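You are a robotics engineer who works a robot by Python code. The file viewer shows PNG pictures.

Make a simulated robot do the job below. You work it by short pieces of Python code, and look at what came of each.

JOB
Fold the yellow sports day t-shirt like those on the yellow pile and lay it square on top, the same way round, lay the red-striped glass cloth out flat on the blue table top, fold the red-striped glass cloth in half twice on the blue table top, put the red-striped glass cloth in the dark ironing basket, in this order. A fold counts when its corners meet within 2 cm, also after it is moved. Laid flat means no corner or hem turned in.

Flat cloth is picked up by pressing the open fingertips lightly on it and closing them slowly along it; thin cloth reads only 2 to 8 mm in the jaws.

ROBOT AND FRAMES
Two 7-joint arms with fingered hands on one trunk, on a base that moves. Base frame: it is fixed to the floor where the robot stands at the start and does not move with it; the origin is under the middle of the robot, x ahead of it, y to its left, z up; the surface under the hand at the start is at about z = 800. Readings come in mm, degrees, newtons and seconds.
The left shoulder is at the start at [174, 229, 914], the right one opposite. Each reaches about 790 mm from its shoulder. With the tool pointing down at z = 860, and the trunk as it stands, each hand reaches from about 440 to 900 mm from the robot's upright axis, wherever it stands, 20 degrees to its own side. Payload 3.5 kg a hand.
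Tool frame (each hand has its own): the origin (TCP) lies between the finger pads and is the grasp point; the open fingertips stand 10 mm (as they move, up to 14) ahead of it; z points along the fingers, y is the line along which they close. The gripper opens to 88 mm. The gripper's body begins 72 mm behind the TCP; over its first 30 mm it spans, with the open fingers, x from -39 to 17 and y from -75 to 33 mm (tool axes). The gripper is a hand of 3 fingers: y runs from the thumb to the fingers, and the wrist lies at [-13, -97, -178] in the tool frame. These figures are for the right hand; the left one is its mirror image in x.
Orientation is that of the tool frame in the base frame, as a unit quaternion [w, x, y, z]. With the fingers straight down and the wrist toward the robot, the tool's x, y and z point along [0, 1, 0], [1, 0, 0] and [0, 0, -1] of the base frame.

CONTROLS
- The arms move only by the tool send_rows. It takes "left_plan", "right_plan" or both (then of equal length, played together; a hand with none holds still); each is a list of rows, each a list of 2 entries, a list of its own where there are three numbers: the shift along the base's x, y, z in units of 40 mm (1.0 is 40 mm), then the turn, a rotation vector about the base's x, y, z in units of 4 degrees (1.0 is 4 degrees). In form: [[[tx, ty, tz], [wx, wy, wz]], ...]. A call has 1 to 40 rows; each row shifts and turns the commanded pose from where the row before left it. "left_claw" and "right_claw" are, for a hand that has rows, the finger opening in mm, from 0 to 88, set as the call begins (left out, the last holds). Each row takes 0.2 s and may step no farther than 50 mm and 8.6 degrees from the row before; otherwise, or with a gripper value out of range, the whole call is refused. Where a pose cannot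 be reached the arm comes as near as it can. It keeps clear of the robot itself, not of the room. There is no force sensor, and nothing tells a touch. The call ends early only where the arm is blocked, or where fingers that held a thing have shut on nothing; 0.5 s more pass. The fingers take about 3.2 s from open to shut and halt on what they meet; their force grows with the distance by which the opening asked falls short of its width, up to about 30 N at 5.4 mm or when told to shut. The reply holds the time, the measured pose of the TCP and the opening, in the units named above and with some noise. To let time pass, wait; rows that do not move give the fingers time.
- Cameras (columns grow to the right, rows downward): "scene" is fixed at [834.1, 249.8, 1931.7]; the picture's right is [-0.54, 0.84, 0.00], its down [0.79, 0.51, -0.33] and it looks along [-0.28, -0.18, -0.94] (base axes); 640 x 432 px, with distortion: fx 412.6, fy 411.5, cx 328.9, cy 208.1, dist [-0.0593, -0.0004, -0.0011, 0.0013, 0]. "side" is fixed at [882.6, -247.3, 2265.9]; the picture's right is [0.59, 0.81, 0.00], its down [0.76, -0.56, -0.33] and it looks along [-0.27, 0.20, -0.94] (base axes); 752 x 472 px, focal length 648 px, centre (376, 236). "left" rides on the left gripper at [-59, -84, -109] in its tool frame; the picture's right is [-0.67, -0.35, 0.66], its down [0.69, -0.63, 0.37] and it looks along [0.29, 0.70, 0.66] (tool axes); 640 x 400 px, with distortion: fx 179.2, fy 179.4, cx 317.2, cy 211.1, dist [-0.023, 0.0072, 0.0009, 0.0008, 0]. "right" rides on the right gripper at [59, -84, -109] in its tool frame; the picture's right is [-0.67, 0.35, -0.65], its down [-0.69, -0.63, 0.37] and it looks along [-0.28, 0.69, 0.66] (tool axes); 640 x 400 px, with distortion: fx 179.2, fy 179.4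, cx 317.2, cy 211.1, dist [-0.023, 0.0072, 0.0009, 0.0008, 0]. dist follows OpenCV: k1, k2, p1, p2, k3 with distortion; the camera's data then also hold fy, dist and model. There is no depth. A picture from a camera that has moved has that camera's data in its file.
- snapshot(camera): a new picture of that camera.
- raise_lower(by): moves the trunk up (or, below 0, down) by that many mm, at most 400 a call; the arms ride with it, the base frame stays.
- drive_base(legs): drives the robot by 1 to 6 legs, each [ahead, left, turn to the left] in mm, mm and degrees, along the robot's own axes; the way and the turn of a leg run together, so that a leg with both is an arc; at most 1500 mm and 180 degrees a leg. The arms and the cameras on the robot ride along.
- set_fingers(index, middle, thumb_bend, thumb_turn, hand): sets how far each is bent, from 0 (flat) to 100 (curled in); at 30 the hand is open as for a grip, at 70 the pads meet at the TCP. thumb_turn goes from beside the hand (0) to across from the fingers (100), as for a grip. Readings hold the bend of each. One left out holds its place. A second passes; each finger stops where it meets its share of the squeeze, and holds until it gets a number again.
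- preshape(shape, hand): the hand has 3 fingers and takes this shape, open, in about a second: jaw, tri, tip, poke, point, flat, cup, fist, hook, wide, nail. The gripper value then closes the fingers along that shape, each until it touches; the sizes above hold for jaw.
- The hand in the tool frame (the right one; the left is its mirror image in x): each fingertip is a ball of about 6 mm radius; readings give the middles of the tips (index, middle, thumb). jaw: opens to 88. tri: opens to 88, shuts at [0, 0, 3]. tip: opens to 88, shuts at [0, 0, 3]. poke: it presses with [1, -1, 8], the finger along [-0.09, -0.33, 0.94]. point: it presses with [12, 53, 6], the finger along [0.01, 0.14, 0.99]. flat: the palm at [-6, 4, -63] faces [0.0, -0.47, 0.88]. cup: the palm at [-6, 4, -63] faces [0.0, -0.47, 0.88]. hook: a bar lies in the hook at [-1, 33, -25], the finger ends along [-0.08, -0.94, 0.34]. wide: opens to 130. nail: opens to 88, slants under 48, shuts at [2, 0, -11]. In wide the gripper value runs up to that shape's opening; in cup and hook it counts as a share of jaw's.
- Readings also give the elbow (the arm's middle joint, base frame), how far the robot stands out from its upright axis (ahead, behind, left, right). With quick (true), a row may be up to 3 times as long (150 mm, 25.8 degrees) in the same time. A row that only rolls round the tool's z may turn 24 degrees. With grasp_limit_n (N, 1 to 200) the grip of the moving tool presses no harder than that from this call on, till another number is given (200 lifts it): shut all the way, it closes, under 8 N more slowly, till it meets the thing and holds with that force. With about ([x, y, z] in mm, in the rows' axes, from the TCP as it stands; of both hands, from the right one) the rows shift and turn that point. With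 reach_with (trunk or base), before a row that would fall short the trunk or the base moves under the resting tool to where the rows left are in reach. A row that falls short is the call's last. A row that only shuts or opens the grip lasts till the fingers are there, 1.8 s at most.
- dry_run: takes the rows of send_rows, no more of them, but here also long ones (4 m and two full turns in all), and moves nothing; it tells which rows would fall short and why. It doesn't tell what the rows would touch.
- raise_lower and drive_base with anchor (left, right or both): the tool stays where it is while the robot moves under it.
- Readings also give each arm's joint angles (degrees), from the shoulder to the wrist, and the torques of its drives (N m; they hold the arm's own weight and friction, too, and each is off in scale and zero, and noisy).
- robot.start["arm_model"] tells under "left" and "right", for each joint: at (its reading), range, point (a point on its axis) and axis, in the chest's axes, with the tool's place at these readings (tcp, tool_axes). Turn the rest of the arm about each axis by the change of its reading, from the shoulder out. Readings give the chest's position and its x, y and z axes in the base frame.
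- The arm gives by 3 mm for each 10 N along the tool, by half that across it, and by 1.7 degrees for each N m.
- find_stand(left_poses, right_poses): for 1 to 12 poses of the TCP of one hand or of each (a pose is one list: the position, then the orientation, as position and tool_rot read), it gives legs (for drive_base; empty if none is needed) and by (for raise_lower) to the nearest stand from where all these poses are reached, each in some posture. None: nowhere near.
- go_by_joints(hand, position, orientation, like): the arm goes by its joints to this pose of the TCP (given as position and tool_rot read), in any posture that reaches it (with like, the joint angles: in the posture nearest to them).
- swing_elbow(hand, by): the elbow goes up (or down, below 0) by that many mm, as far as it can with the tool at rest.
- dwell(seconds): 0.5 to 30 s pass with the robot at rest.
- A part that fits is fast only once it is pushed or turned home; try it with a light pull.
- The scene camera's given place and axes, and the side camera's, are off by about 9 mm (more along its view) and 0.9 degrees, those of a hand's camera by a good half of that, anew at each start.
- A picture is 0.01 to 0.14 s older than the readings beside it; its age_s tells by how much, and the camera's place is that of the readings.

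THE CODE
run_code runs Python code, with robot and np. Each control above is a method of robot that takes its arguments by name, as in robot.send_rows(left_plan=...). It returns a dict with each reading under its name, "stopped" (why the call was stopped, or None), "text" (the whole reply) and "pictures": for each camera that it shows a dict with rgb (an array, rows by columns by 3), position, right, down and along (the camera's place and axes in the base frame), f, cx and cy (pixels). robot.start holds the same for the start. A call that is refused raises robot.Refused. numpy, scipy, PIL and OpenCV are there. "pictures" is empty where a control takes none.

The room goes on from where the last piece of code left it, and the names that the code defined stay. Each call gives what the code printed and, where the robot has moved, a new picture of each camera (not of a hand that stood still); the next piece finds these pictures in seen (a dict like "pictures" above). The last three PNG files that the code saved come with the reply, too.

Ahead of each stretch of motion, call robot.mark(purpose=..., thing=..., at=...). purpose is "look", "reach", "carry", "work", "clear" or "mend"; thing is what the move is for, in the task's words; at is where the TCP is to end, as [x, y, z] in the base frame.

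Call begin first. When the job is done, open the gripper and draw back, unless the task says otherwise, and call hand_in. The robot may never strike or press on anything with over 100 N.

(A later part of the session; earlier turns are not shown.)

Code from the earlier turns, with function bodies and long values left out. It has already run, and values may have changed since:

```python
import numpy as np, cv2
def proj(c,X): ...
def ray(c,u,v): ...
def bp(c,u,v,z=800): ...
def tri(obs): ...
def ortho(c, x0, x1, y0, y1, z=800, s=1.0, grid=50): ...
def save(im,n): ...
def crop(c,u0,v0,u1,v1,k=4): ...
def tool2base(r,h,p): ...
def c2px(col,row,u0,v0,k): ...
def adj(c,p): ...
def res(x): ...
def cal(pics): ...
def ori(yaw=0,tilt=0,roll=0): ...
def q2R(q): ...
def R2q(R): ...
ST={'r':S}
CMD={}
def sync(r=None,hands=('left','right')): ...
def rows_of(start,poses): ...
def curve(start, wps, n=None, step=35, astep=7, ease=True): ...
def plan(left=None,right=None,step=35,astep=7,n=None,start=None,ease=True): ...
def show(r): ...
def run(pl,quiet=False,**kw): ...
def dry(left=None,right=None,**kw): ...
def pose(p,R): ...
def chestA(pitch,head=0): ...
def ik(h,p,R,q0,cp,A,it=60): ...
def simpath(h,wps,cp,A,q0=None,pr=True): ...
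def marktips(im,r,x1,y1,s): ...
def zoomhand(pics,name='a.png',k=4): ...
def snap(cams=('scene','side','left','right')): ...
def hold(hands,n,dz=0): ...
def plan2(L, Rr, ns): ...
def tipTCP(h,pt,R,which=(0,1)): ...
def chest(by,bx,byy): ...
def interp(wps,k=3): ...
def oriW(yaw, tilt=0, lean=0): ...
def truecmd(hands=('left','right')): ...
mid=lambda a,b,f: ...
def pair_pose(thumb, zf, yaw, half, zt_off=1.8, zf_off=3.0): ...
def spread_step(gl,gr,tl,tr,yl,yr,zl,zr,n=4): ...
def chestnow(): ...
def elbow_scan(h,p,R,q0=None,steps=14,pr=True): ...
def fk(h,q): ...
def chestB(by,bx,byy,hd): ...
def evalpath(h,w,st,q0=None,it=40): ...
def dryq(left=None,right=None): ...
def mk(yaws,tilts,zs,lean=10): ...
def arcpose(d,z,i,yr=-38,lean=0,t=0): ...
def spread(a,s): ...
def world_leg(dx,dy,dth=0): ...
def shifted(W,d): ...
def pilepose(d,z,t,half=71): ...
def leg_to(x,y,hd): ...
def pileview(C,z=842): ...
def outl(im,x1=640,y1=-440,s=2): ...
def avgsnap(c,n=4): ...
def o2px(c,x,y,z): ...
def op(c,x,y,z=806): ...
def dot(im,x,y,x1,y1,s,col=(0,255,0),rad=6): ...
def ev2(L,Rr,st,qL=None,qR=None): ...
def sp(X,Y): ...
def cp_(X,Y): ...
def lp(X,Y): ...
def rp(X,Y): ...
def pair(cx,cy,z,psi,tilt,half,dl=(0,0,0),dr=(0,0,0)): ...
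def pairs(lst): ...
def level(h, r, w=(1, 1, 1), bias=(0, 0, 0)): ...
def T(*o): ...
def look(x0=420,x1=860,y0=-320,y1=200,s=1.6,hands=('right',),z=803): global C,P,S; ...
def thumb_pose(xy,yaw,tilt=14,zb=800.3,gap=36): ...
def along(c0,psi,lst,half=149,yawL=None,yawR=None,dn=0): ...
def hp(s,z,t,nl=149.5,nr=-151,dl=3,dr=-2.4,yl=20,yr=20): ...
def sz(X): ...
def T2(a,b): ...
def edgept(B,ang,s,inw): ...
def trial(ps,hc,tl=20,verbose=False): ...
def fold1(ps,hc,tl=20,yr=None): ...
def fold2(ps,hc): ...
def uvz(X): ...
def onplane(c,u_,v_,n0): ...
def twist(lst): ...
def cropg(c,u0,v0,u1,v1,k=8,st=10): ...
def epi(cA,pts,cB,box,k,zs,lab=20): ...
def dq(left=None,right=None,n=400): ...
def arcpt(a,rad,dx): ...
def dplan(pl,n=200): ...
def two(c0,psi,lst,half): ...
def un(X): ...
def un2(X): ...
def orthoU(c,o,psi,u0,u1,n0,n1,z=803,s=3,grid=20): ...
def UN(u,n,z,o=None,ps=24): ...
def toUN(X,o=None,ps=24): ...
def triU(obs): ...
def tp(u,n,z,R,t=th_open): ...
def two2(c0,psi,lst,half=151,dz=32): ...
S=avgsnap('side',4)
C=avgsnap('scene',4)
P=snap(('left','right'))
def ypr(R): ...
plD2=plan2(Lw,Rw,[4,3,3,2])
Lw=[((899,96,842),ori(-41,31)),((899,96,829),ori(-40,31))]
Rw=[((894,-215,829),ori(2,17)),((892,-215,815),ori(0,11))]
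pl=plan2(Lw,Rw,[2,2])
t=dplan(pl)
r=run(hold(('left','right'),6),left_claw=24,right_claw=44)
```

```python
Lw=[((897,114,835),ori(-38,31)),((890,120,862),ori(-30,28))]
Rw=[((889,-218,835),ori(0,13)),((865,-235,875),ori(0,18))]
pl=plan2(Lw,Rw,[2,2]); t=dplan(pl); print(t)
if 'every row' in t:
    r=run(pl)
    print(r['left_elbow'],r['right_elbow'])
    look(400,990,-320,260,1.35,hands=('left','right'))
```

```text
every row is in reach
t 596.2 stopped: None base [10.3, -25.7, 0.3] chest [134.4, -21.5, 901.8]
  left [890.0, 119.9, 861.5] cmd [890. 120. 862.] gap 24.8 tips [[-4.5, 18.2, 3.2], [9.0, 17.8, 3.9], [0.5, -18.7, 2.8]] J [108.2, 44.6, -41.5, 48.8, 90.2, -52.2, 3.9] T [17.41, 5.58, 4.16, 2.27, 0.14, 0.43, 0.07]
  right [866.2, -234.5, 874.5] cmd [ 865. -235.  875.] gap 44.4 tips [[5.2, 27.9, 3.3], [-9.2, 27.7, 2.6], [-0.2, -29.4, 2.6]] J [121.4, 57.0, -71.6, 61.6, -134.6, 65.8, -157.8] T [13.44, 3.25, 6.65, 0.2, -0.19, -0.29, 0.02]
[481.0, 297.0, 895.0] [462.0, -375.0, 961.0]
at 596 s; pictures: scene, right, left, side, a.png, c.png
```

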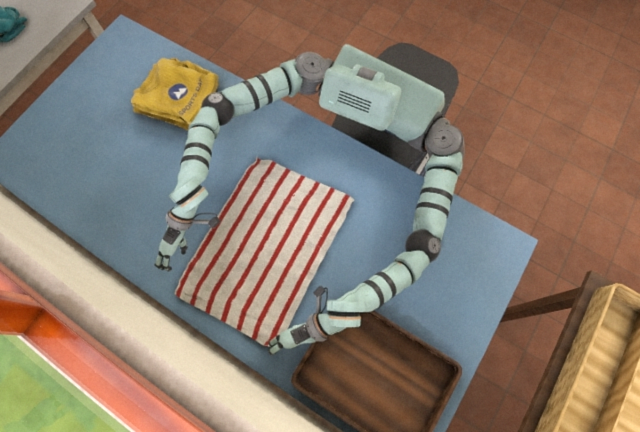

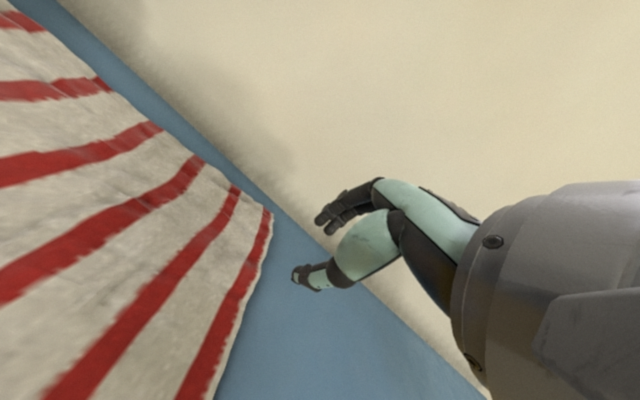

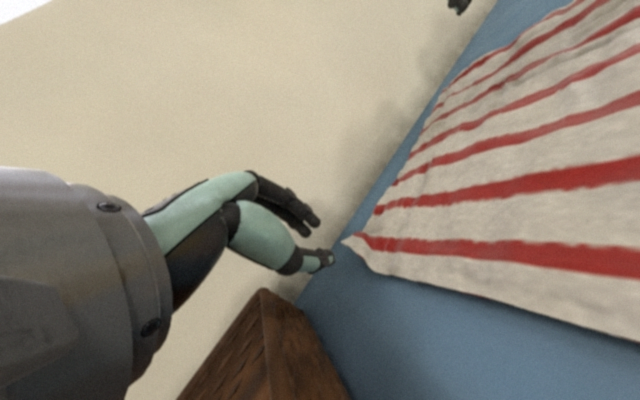

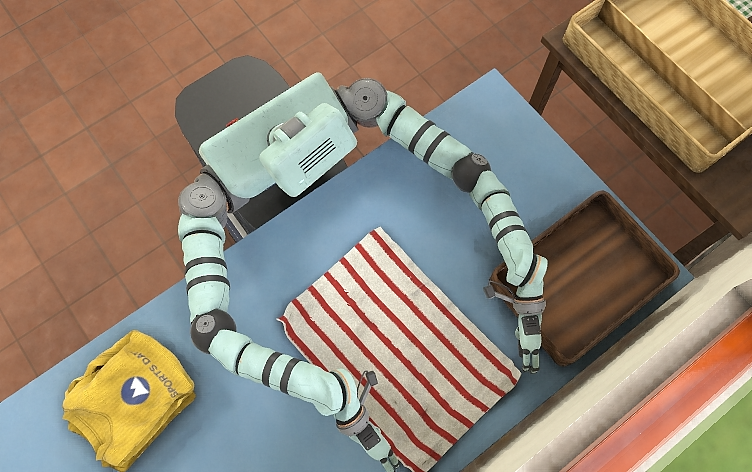

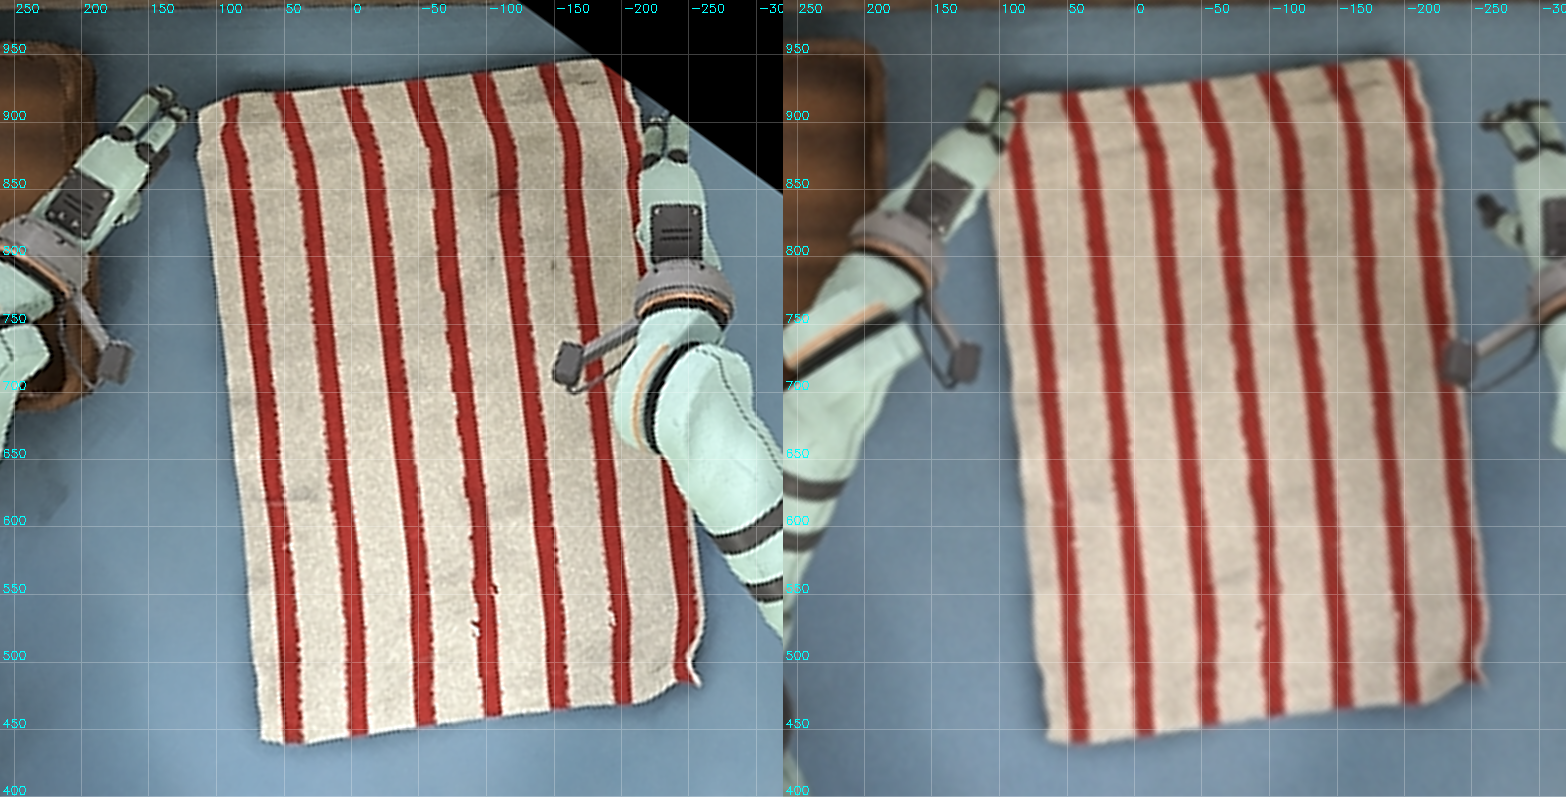

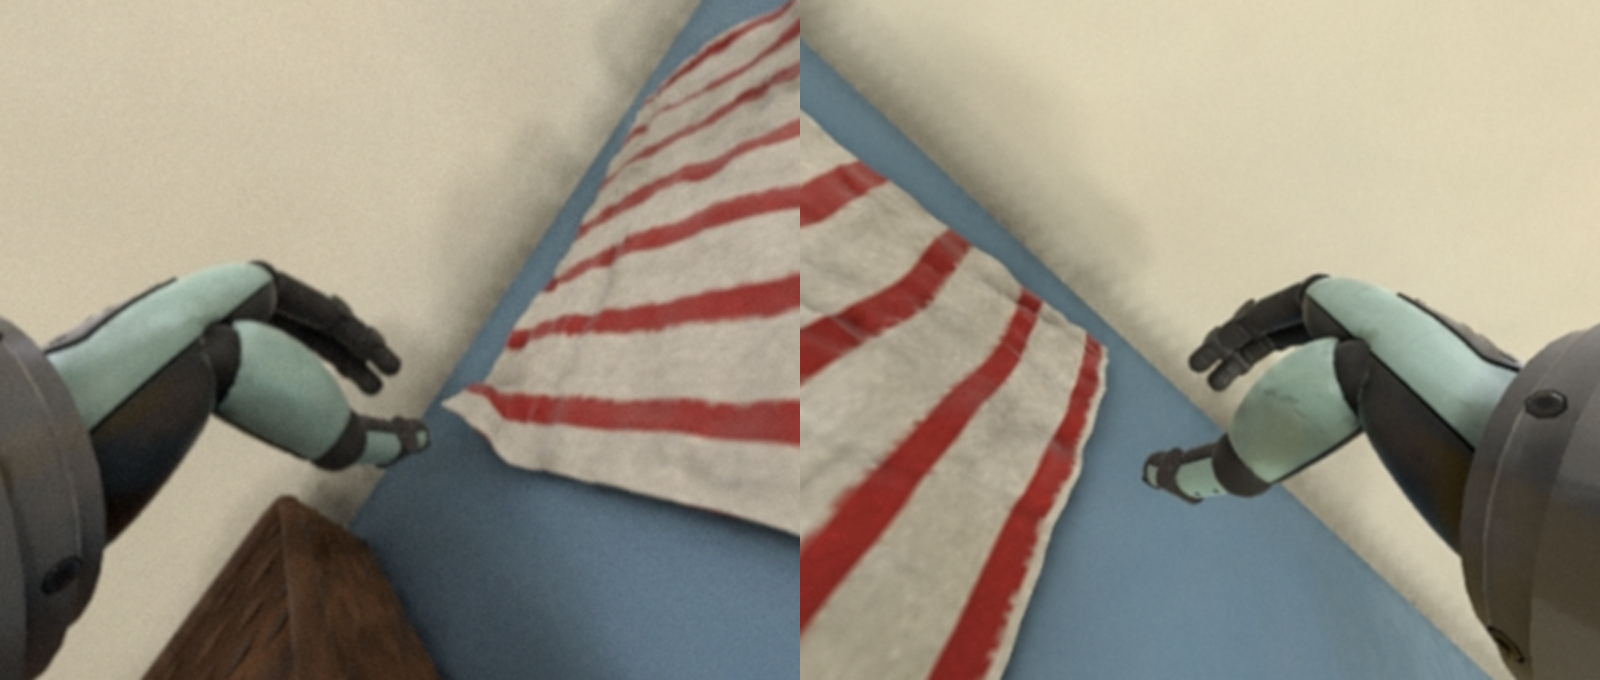

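```python
save(np.hstack([cropg(P['left'],325,205,425,295,8),cropg(S,495,345,545,405,12)[:720]]),'c.png')
save(np.hstack([cropg(C,238,145,288,190,14),cropg(S,265,295,315,340,14)]),'a.png')
```

```text
at 596 s; pictures: c.png, a.png
```

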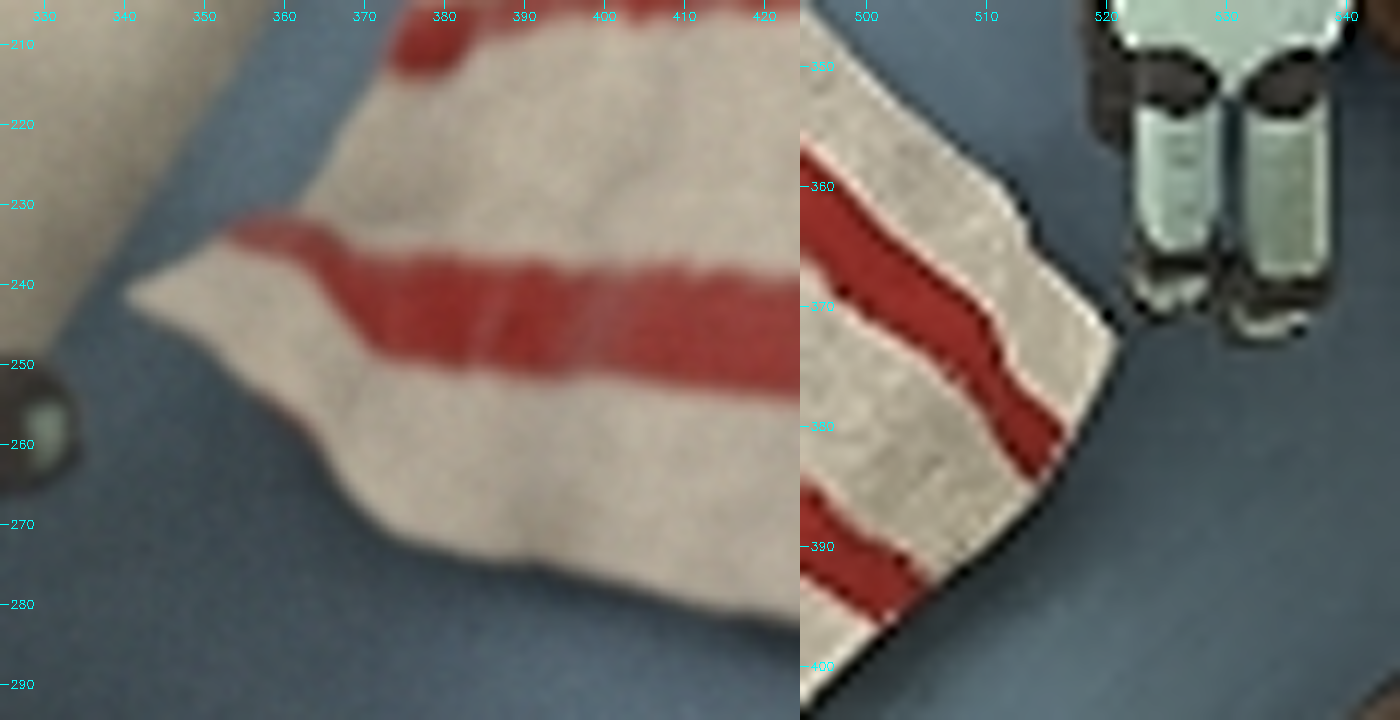

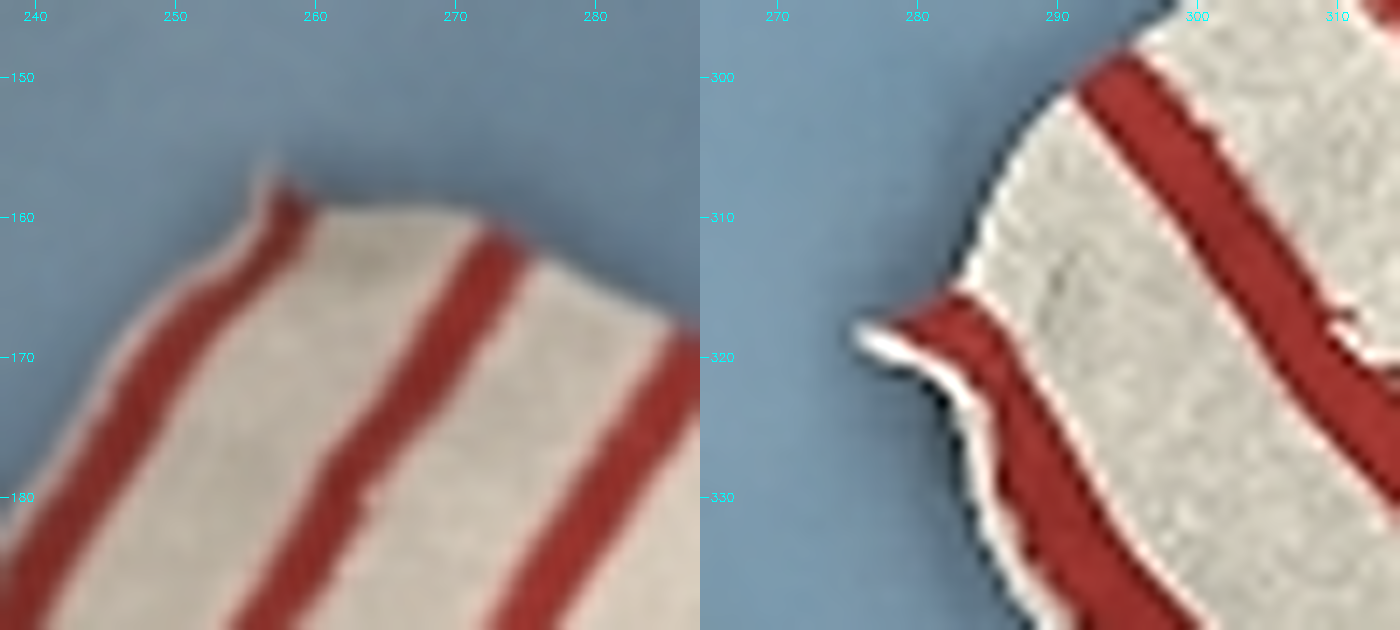

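```python
X,e=tri([(P['left'],339.5,241.3),(S,521,373)]); print('TL tip',X.round(1),e)
X,e=tri([(P['left'],352,234),(S,516.6,381)]); print('s1 outer end',X.round(1),e)
X,e=tri([(P['left'],372,249),(S,510.5,371.5)]); print('s1 crease',X.round(1),e)
X,e=tri([(P['left'],372,271),(S,511.5,360)]); print('edge crease',X.round(1),e)
X,e=tri([(P['left'],373,213),(S,505.5,393)]); print('s2 end',X.round(1),e)
X,e=tri([(C,256.6,155.2),(S,275.3,318)]); print('BR tip',X.round(1),e)
X,e=tri([(C,260.3,159.3),(S,283.6,315)]); print('s7 inner end',X.round(1),e)
X,e=tri([(C,271.8,160.3),(S,291,301)]); print('s6 end',X.round(1),e)
```

```text
TL tip [907.6 105.2 834.8] [0.03382364868785541, 0.03382364868802153]
s1 outer end [915.4  89.3 823.2] [0.10746222793091777, 0.10746222793076039]
s1 crease [891.8  94.5 810.4] [0.32866575674614484, 0.3286657567460865]
edge crease [874.  112.9 812.2] [0.4431292095038695, 0.44312920950379847]
s2 end [920.4  54.4 813.1] [1.0910614027799854, 1.0910614027800272]
BR tip [ 483.1 -258.7  811.5] [0.3205367529257651, 0.3205367529257233]
s7 inner end [ 489.3 -239.6  814.5] [0.4067278266705309, 0.4067278266705223]
s6 end [ 472.8 -208.   815.1] [0.1415553304367645, 0.14155533043683516]
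at 596 s; pictures: none, as the robot has not moved
```

```python
Lw=[((886,100,862),ori(-16,20)),((886,88,838),ori(-6,15)),((893,92,820),ori(-5,14)),((902,98,810),ori(-5,14))]
Rw=[((825,-245,900),ori(2,14)),((780,-250,915),ori(4,10)),((745,-252,920),ori(5,8)),((720,-253,920),ori(5,8))]
pl=plan2(Lw,Rw,[3,2,2,2]); t=dplan(pl); print(t)
if 'every row' in t:
    robot.mark(purpose='work',thing='red-striped glass cloth',at=[902,98,810])
    r=run(pl,left_claw=4,right_claw=36)
    r=robot.dwell(seconds=1.5); ST['r']=r; show(r)
    look(760,990,-300,200,1.6,hands=('left',))
```

```text
every row is in reach
t 599.2 stopped: None base [10.3, -25.7, 0.3] chest [132.9, -22.3, 902.2]
  left [901.6, 97.4, 812.3] cmd [902.  98. 810.] gap 3.3 tips [[-5.0, 8.0, 3.2], [8.7, 7.9, 4.2], [-0.6, -6.4, 2.3]] J [117.6, 30.9, -53.9, 31.2, 71.0, -62.9, 40.4] T [15.08, 3.72, 2.1, 0.54, -0.06, -0.31, -0.06]
  right [720.7, -252.7, 920.4] cmd [ 720. -253.  920.] gap 34.8 tips [[4.4, 23.5, 2.8], [-8.8, 24.0, 2.6], [0.1, -24.7, 1.5]] J [128.0, 78.3, -71.6, 93.4, -126.1, 85.5, -162.0] T [9.82, 1.8, 7.55, -1.45, -0.14, -0.38, -0.02]
t 600.7 stopped: None base [10.3, -25.7, 0.3] chest [132.9, -22.4, 902.1]
  left [901.8, 97.3, 812.7] cmd [902.  98. 810.] gap 4.1 tips [[-5.0, 8.0, 3.2], [8.7, 7.9, 4.2], [-0.9, -8.1, 2.1]] J [117.7, 30.9, -53.9, 31.2, 71.0, -62.9, 40.4] T [14.3, 3.92, 1.99, 0.82, 0.05, -0.49, -0.04]
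  right [720.7, -253.0, 920.5] cmd [ 720. -253.  920.] gap 34.8 tips [[4.4, 23.5, 2.8], [-8.8, 24.0, 2.6], [0.1, -24.7, 1.5]] J [128.0, 78.3, -71.6, 93.4, -126.1, 85.5, -162.0] T [10.06, 1.5, 7.39, -1.09, -0.22, -0.3, 0.04]
at 601 s; pictures: scene, right, left, side, a.png, c.png
```

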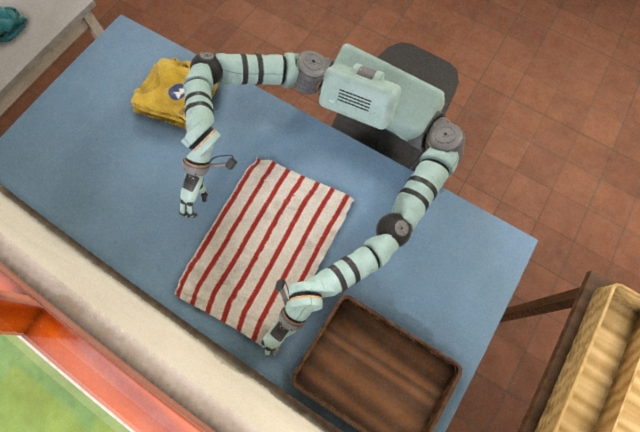

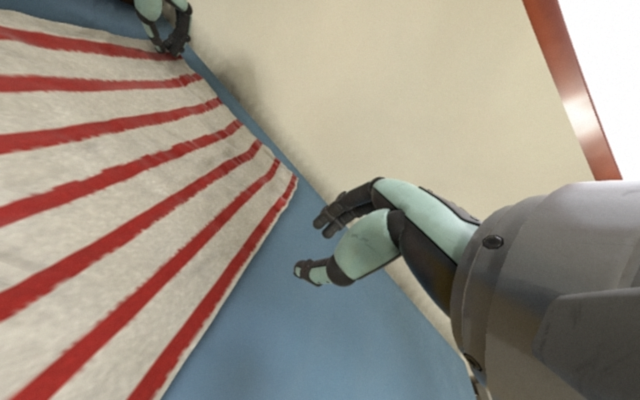

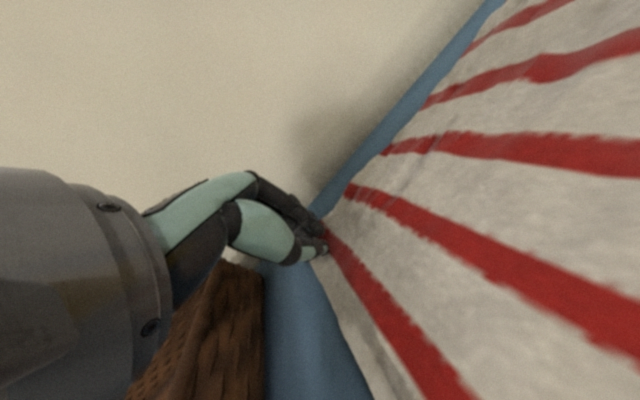

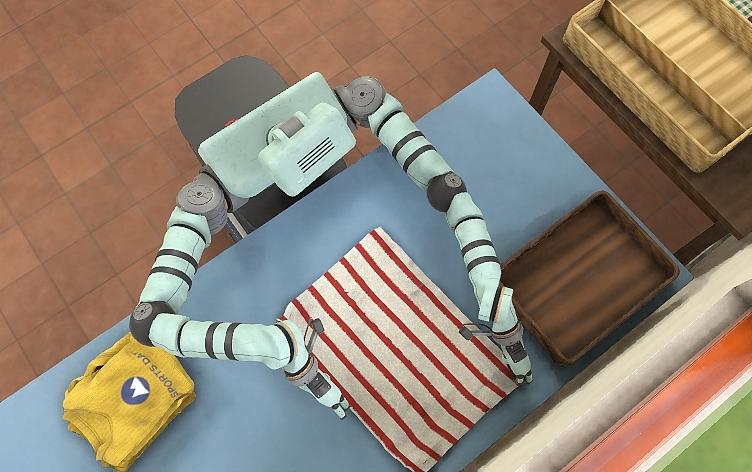

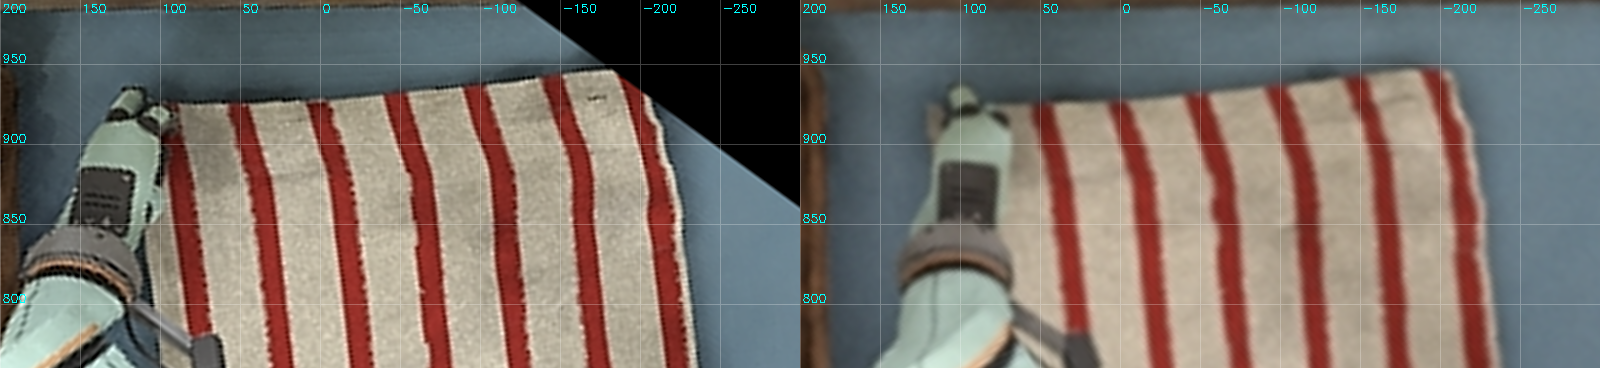

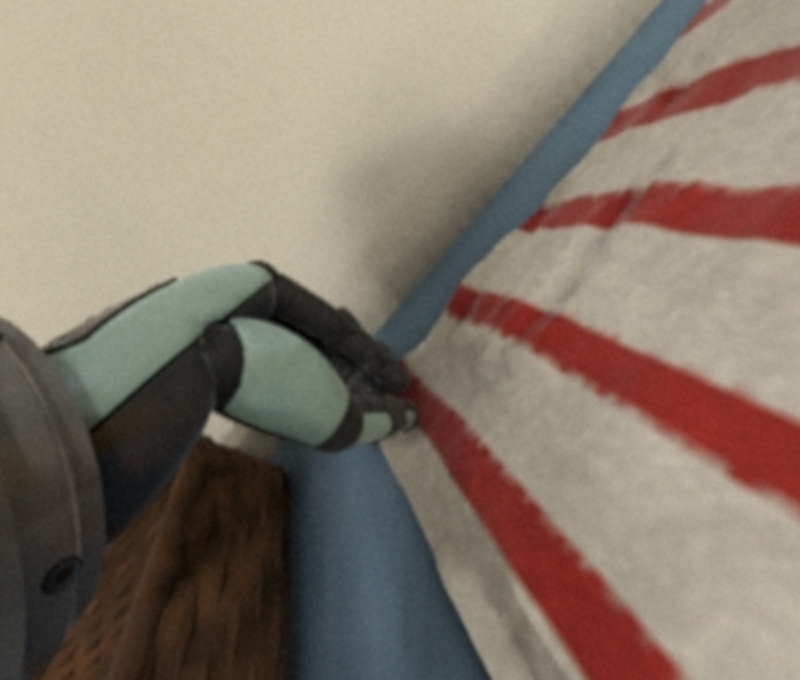

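```python
Lw=[((899,98,832),ori(-5,14)),((850,98,880),ori(-4,12))]
pl=plan2(Lw,None,[2,3]); t=dplan(pl); print(t)
if 'every row' in t:
    robot.mark(purpose='clear',thing='red-striped glass cloth',at=[850,98,880])
    r=run(pl,left_claw=4)
    look(400,990,-320,260,1.35,hands=('left','right'))
```

```text
every row is in reach
t 602.8 stopped: None base [10.3, -25.7, 0.3] chest [133.2, -22.0, 903.0]
  left [850.0, 98.2, 879.9] cmd [850.  98. 880.] gap 4.1 tips [[-5.0, 8.0, 3.2], [8.7, 7.9, 4.2], [-0.2, -9.1, 3.5]] J [119.2, 41.8, -54.3, 54.7, 78.2, -82.3, 57.9] T [17.73, 3.83, 4.59, 1.05, -0.16, 0.23, 0.04]
  right [721.1, -252.6, 920.5] cmd [ 720. -253.  920.] gap 34.8 tips [[4.4, 23.5, 2.8], [-8.8, 24.0, 2.6], [0.1, -24.7, 1.5]] J [127.8, 78.3, -71.6, 93.5, -126.1, 85.4, -161.9] T [9.68, 1.3, 7.35, -1.28, -0.21, -0.29, 0.03]
at 603 s; pictures: scene, left, side, a.png, c.png
```

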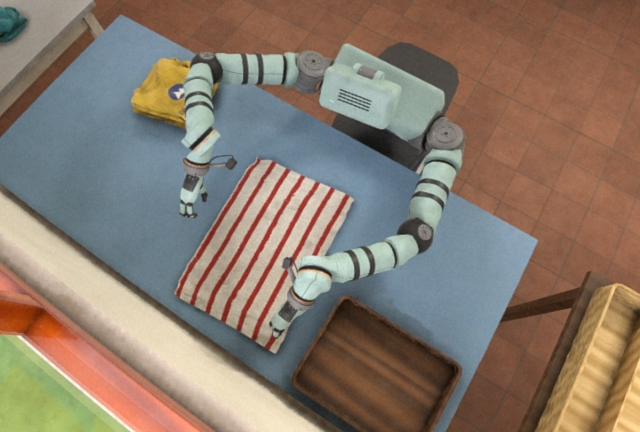

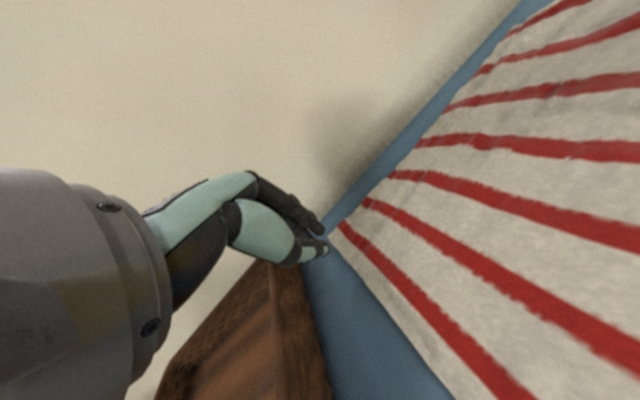

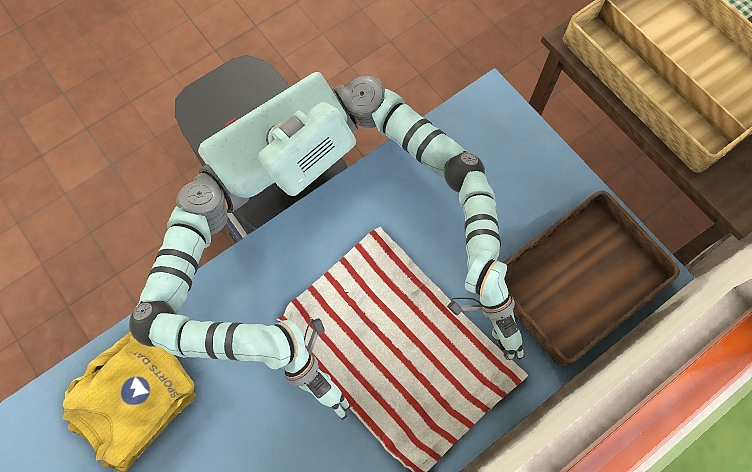

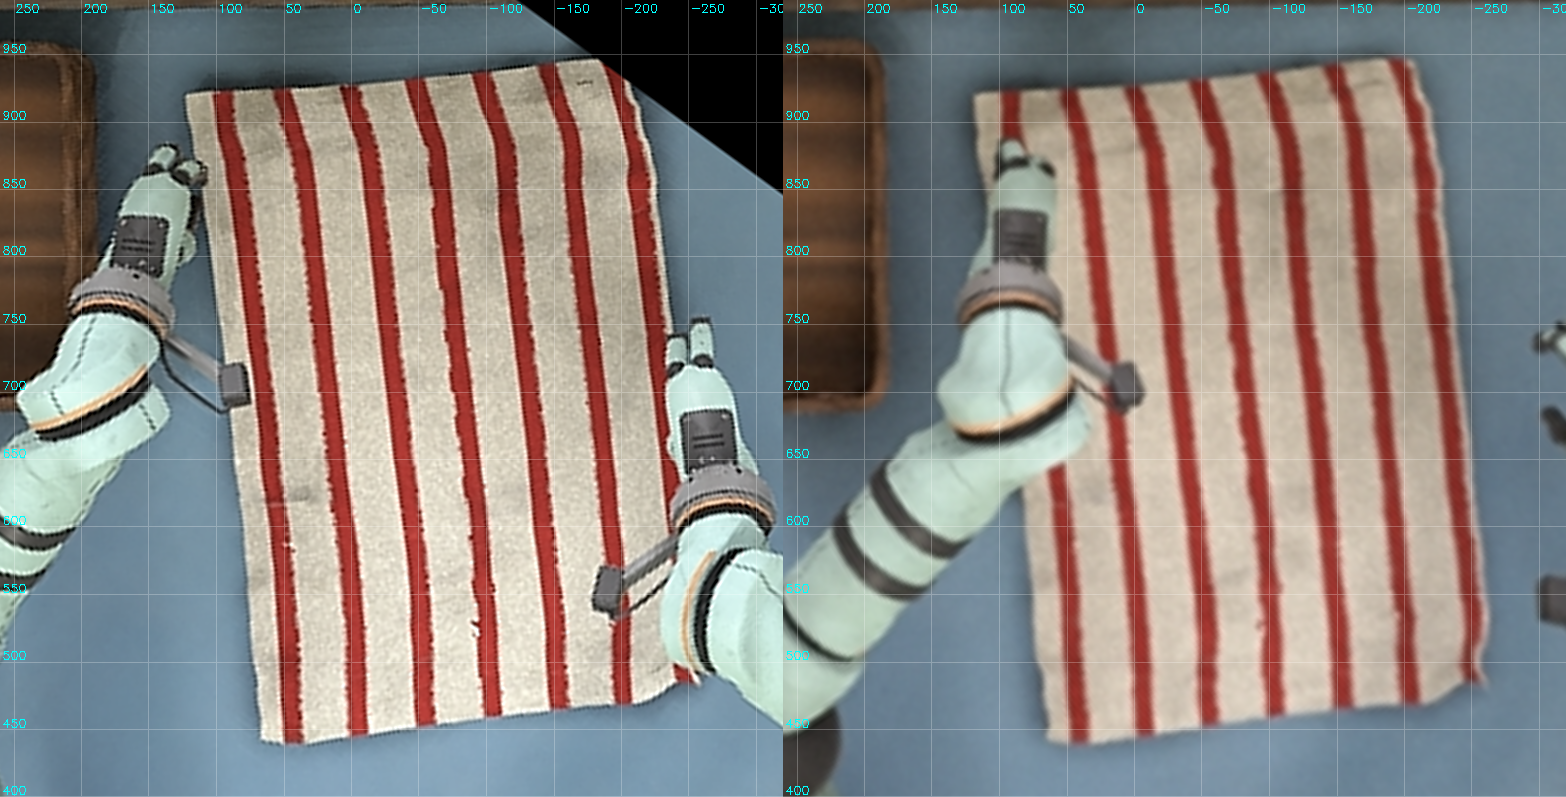

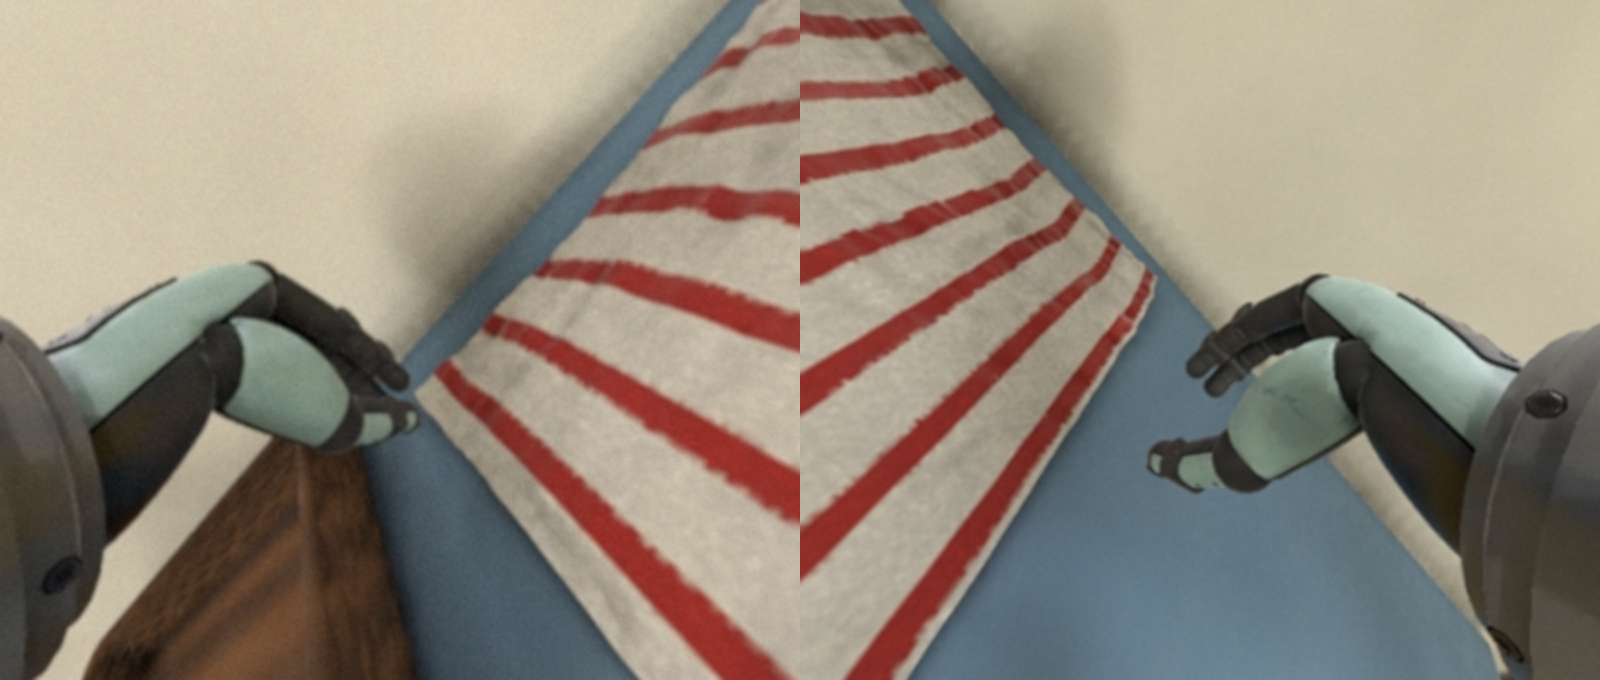

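```python
robot.mark(purpose='reach',thing='red-striped glass cloth',at=[478,48,850])
r=robot.raise_lower(by=110); print(r['stopped']); sync(r); truecmd(); show(r)
Lw=[((600,66,930),ori(2,5)),((480,48,858),ori(6,0))]
Rw=[((590,-246,940),ori(6,4)),((510,-240,858),ori(6,0,-5))]
pl=plan2(Lw,Rw,[6,5]); t=dplan(pl); print(t)
print(dq([Lw[0],Lw[1],((478,48,808),ori(6,0))],[Rw[0],Rw[1],((508,-240,808),ori(6,0,-5))]))
```

```text
None
left true cmd [ 835.8   98.1 1035.9] mine [ 839.9   97.4 1031.5]
right true cmd [ 720.7 -253.  1030.3] mine [ 724.3 -253.  1026.4]
t 604.8 stopped: None base [10.2, -25.8, 0.3] chest [73.3, -22.5, 1039.5]
  left [839.9, 97.4, 1031.5] cmd [ 835.8   98.1 1035.9] gap 4.1 tips [[-5.0, 8.0, 3.2], [8.7, 7.9, 4.2], [-0.2, -9.1, 3.5]] J [113.4, 21.4, -30.4, 17.9, 57.4, -68.8, 32.1] T [19.07, 5.32, 1.61, 3.56, 0.06, 0.3, 0.06]
  right [724.3, -253.0, 1026.4] cmd [ 720.7 -253.  1030.3] gap 34.8 tips [[4.4, 23.5, 2.8], [-8.8, 24.0, 2.6], [0.1, -24.7, 1.5]] J [112.6, 66.8, -75.7, 78.8, -122.1, 74.1, -163.4] T [12.09, 2.87, 7.95, -0.9, -0.22, -0.28, 0.07]
every row is in reach
every row is in reach
at 605 s; pictures: scene, right, left, side
```

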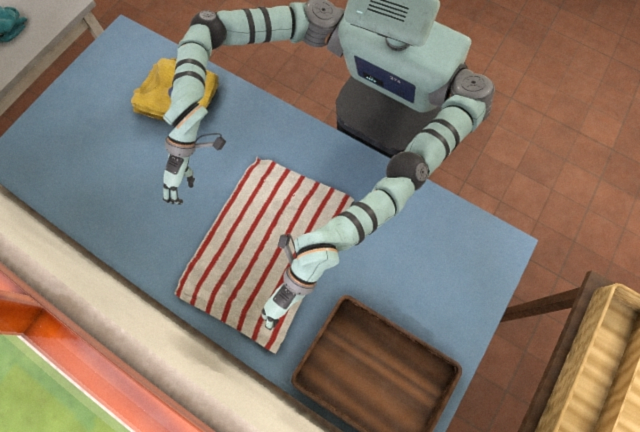

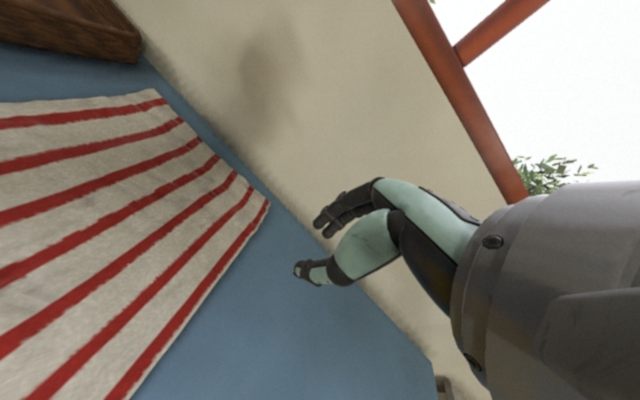

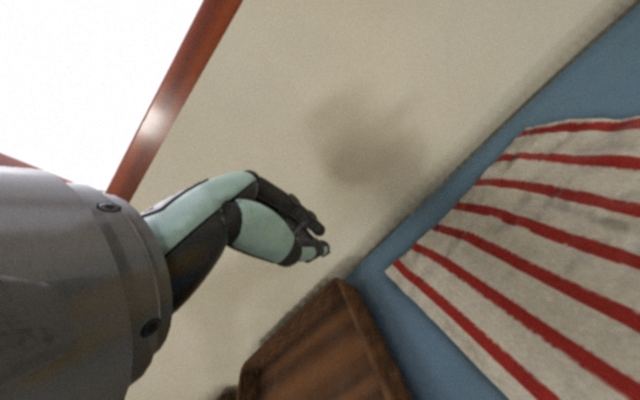

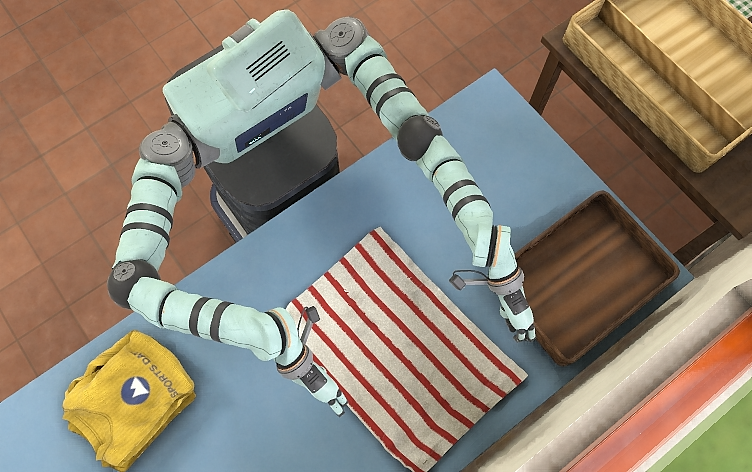

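```python
r=run(pl,left_claw=32,right_claw=32)
for h in ('left','right'): print(h,ypr(q2R(r[h+'_tool_rot'])),ypr(CMD[h][1]))
look(400,620,-320,120,1.8,hands=())
save(np.hstack([cropg(P['left'],260,160,520,400,3),cropg(P['right'],120,160,380,400,3)]),'c.png')
```

```text
Traceback (most recent call last):
  File "code290", line 1, in <module>
    r=run(pl,left_claw=32,right_claw=32)
  File "code6", line 48, in run
    r=robot.send_rows(**a,**kw); ST['r']=r
Refused: row 1 steps farther than a row can; nothing moved
at 605 s; pictures: scene, side
```

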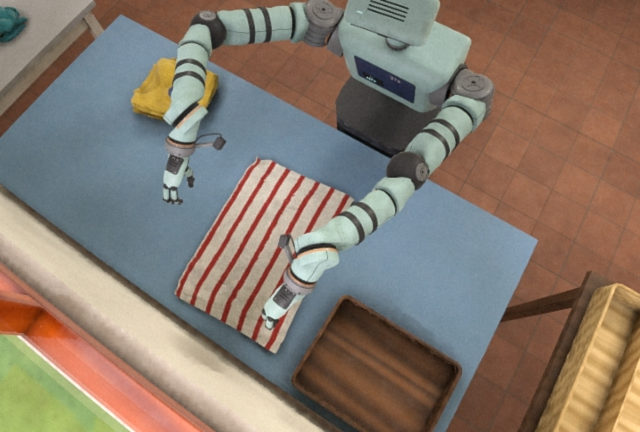

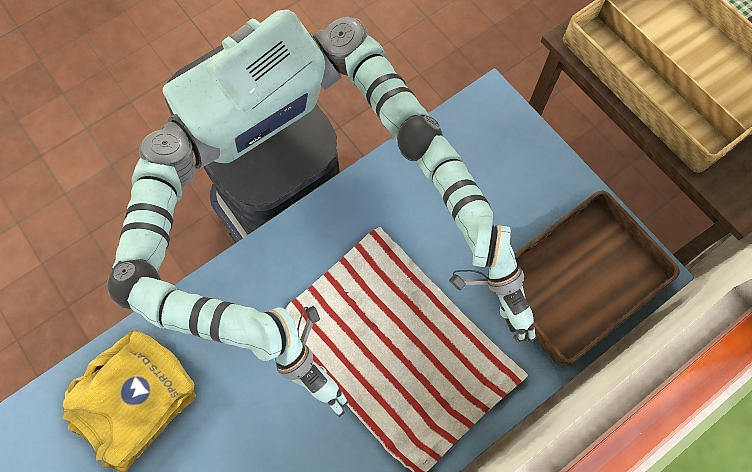

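```python
def maxstep(pl):
    m=0;a=0
    for h,v in pl.items():
        q=[CMD[h]]+list(v)
        for i in range(1,len(q)):
            m=max(m,np.linalg.norm(np.array(q[i][0])-q[i-1][0])); a=max(a,np.degrees((q[i][1]*q[i-1][1].inv()).magnitude()))
    return round(m,1),round(a,1)
def go(L,R,ns,mark=None,**kw):
    pl=plan2(L,R,ns); m=maxstep(pl)
    if m[0]>49.5 or m[1]>8.5: print('too long',m); return None
    t=dplan(pl)
    if 'every row' not in t: print(t); return None
    if mark: robot.mark(purpose=mark[0],thing=mark[1] if len(mark)>1 else 'red-striped glass cloth',at=[float(round(x)) for x in (L or R)[-1][0]])
    return run(pl,**kw)
r=go(Lw,Rw,[7,5],left_claw=32,right_claw=32)
for h in ('left','right'): print(h,ypr(q2R(r[h+'_tool_rot'])),ypr(CMD[h][1]))
look(400,620,-320,120,1.8,hands=())
save(np.hstack([cropg(P['left'],260,160,520,400,3),cropg(P['right'],120,160,380,400,3)]),'c.png')
```

```text
t 608.1 stopped: None base [10.3, -25.7, 0.3] chest [71.4, -22.2, 1037.9]
  left [478.9, 48.4, 857.6] cmd [480.  48. 858.] gap 30.7 tips [[-4.9, 22.5, 3.4], [10.2, 22.3, 4.3], [-0.1, -23.0, 3.1]] J [86.1, 46.0, -60.7, 131.1, 100.9, -138.4, 150.8] T [11.69, 3.57, 5.39, 0.27, -0.25, -0.21, 0.0]
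  right [510.5, -239.2, 858.8] cmd [ 510. -240.  858.] gap 32.2 tips [[5.6, 21.7, 2.5], [-9.0, 21.4, 3.4], [-0.1, -21.7, 1.8]] J [98.1, 84.7, -81.9, 135.1, -148.2, 81.8, -127.1] T [7.9, 2.49, 6.73, -0.48, -0.21, -0.2, -0.02]
left [ 6.2  0.2 -0. ] [ 6. -0.  0.]
right [ 5.6  0.2 -4.6] [ 6.  0. -5.]
at 608 s; pictures: scene, right, left, side, a.png, c.png
```

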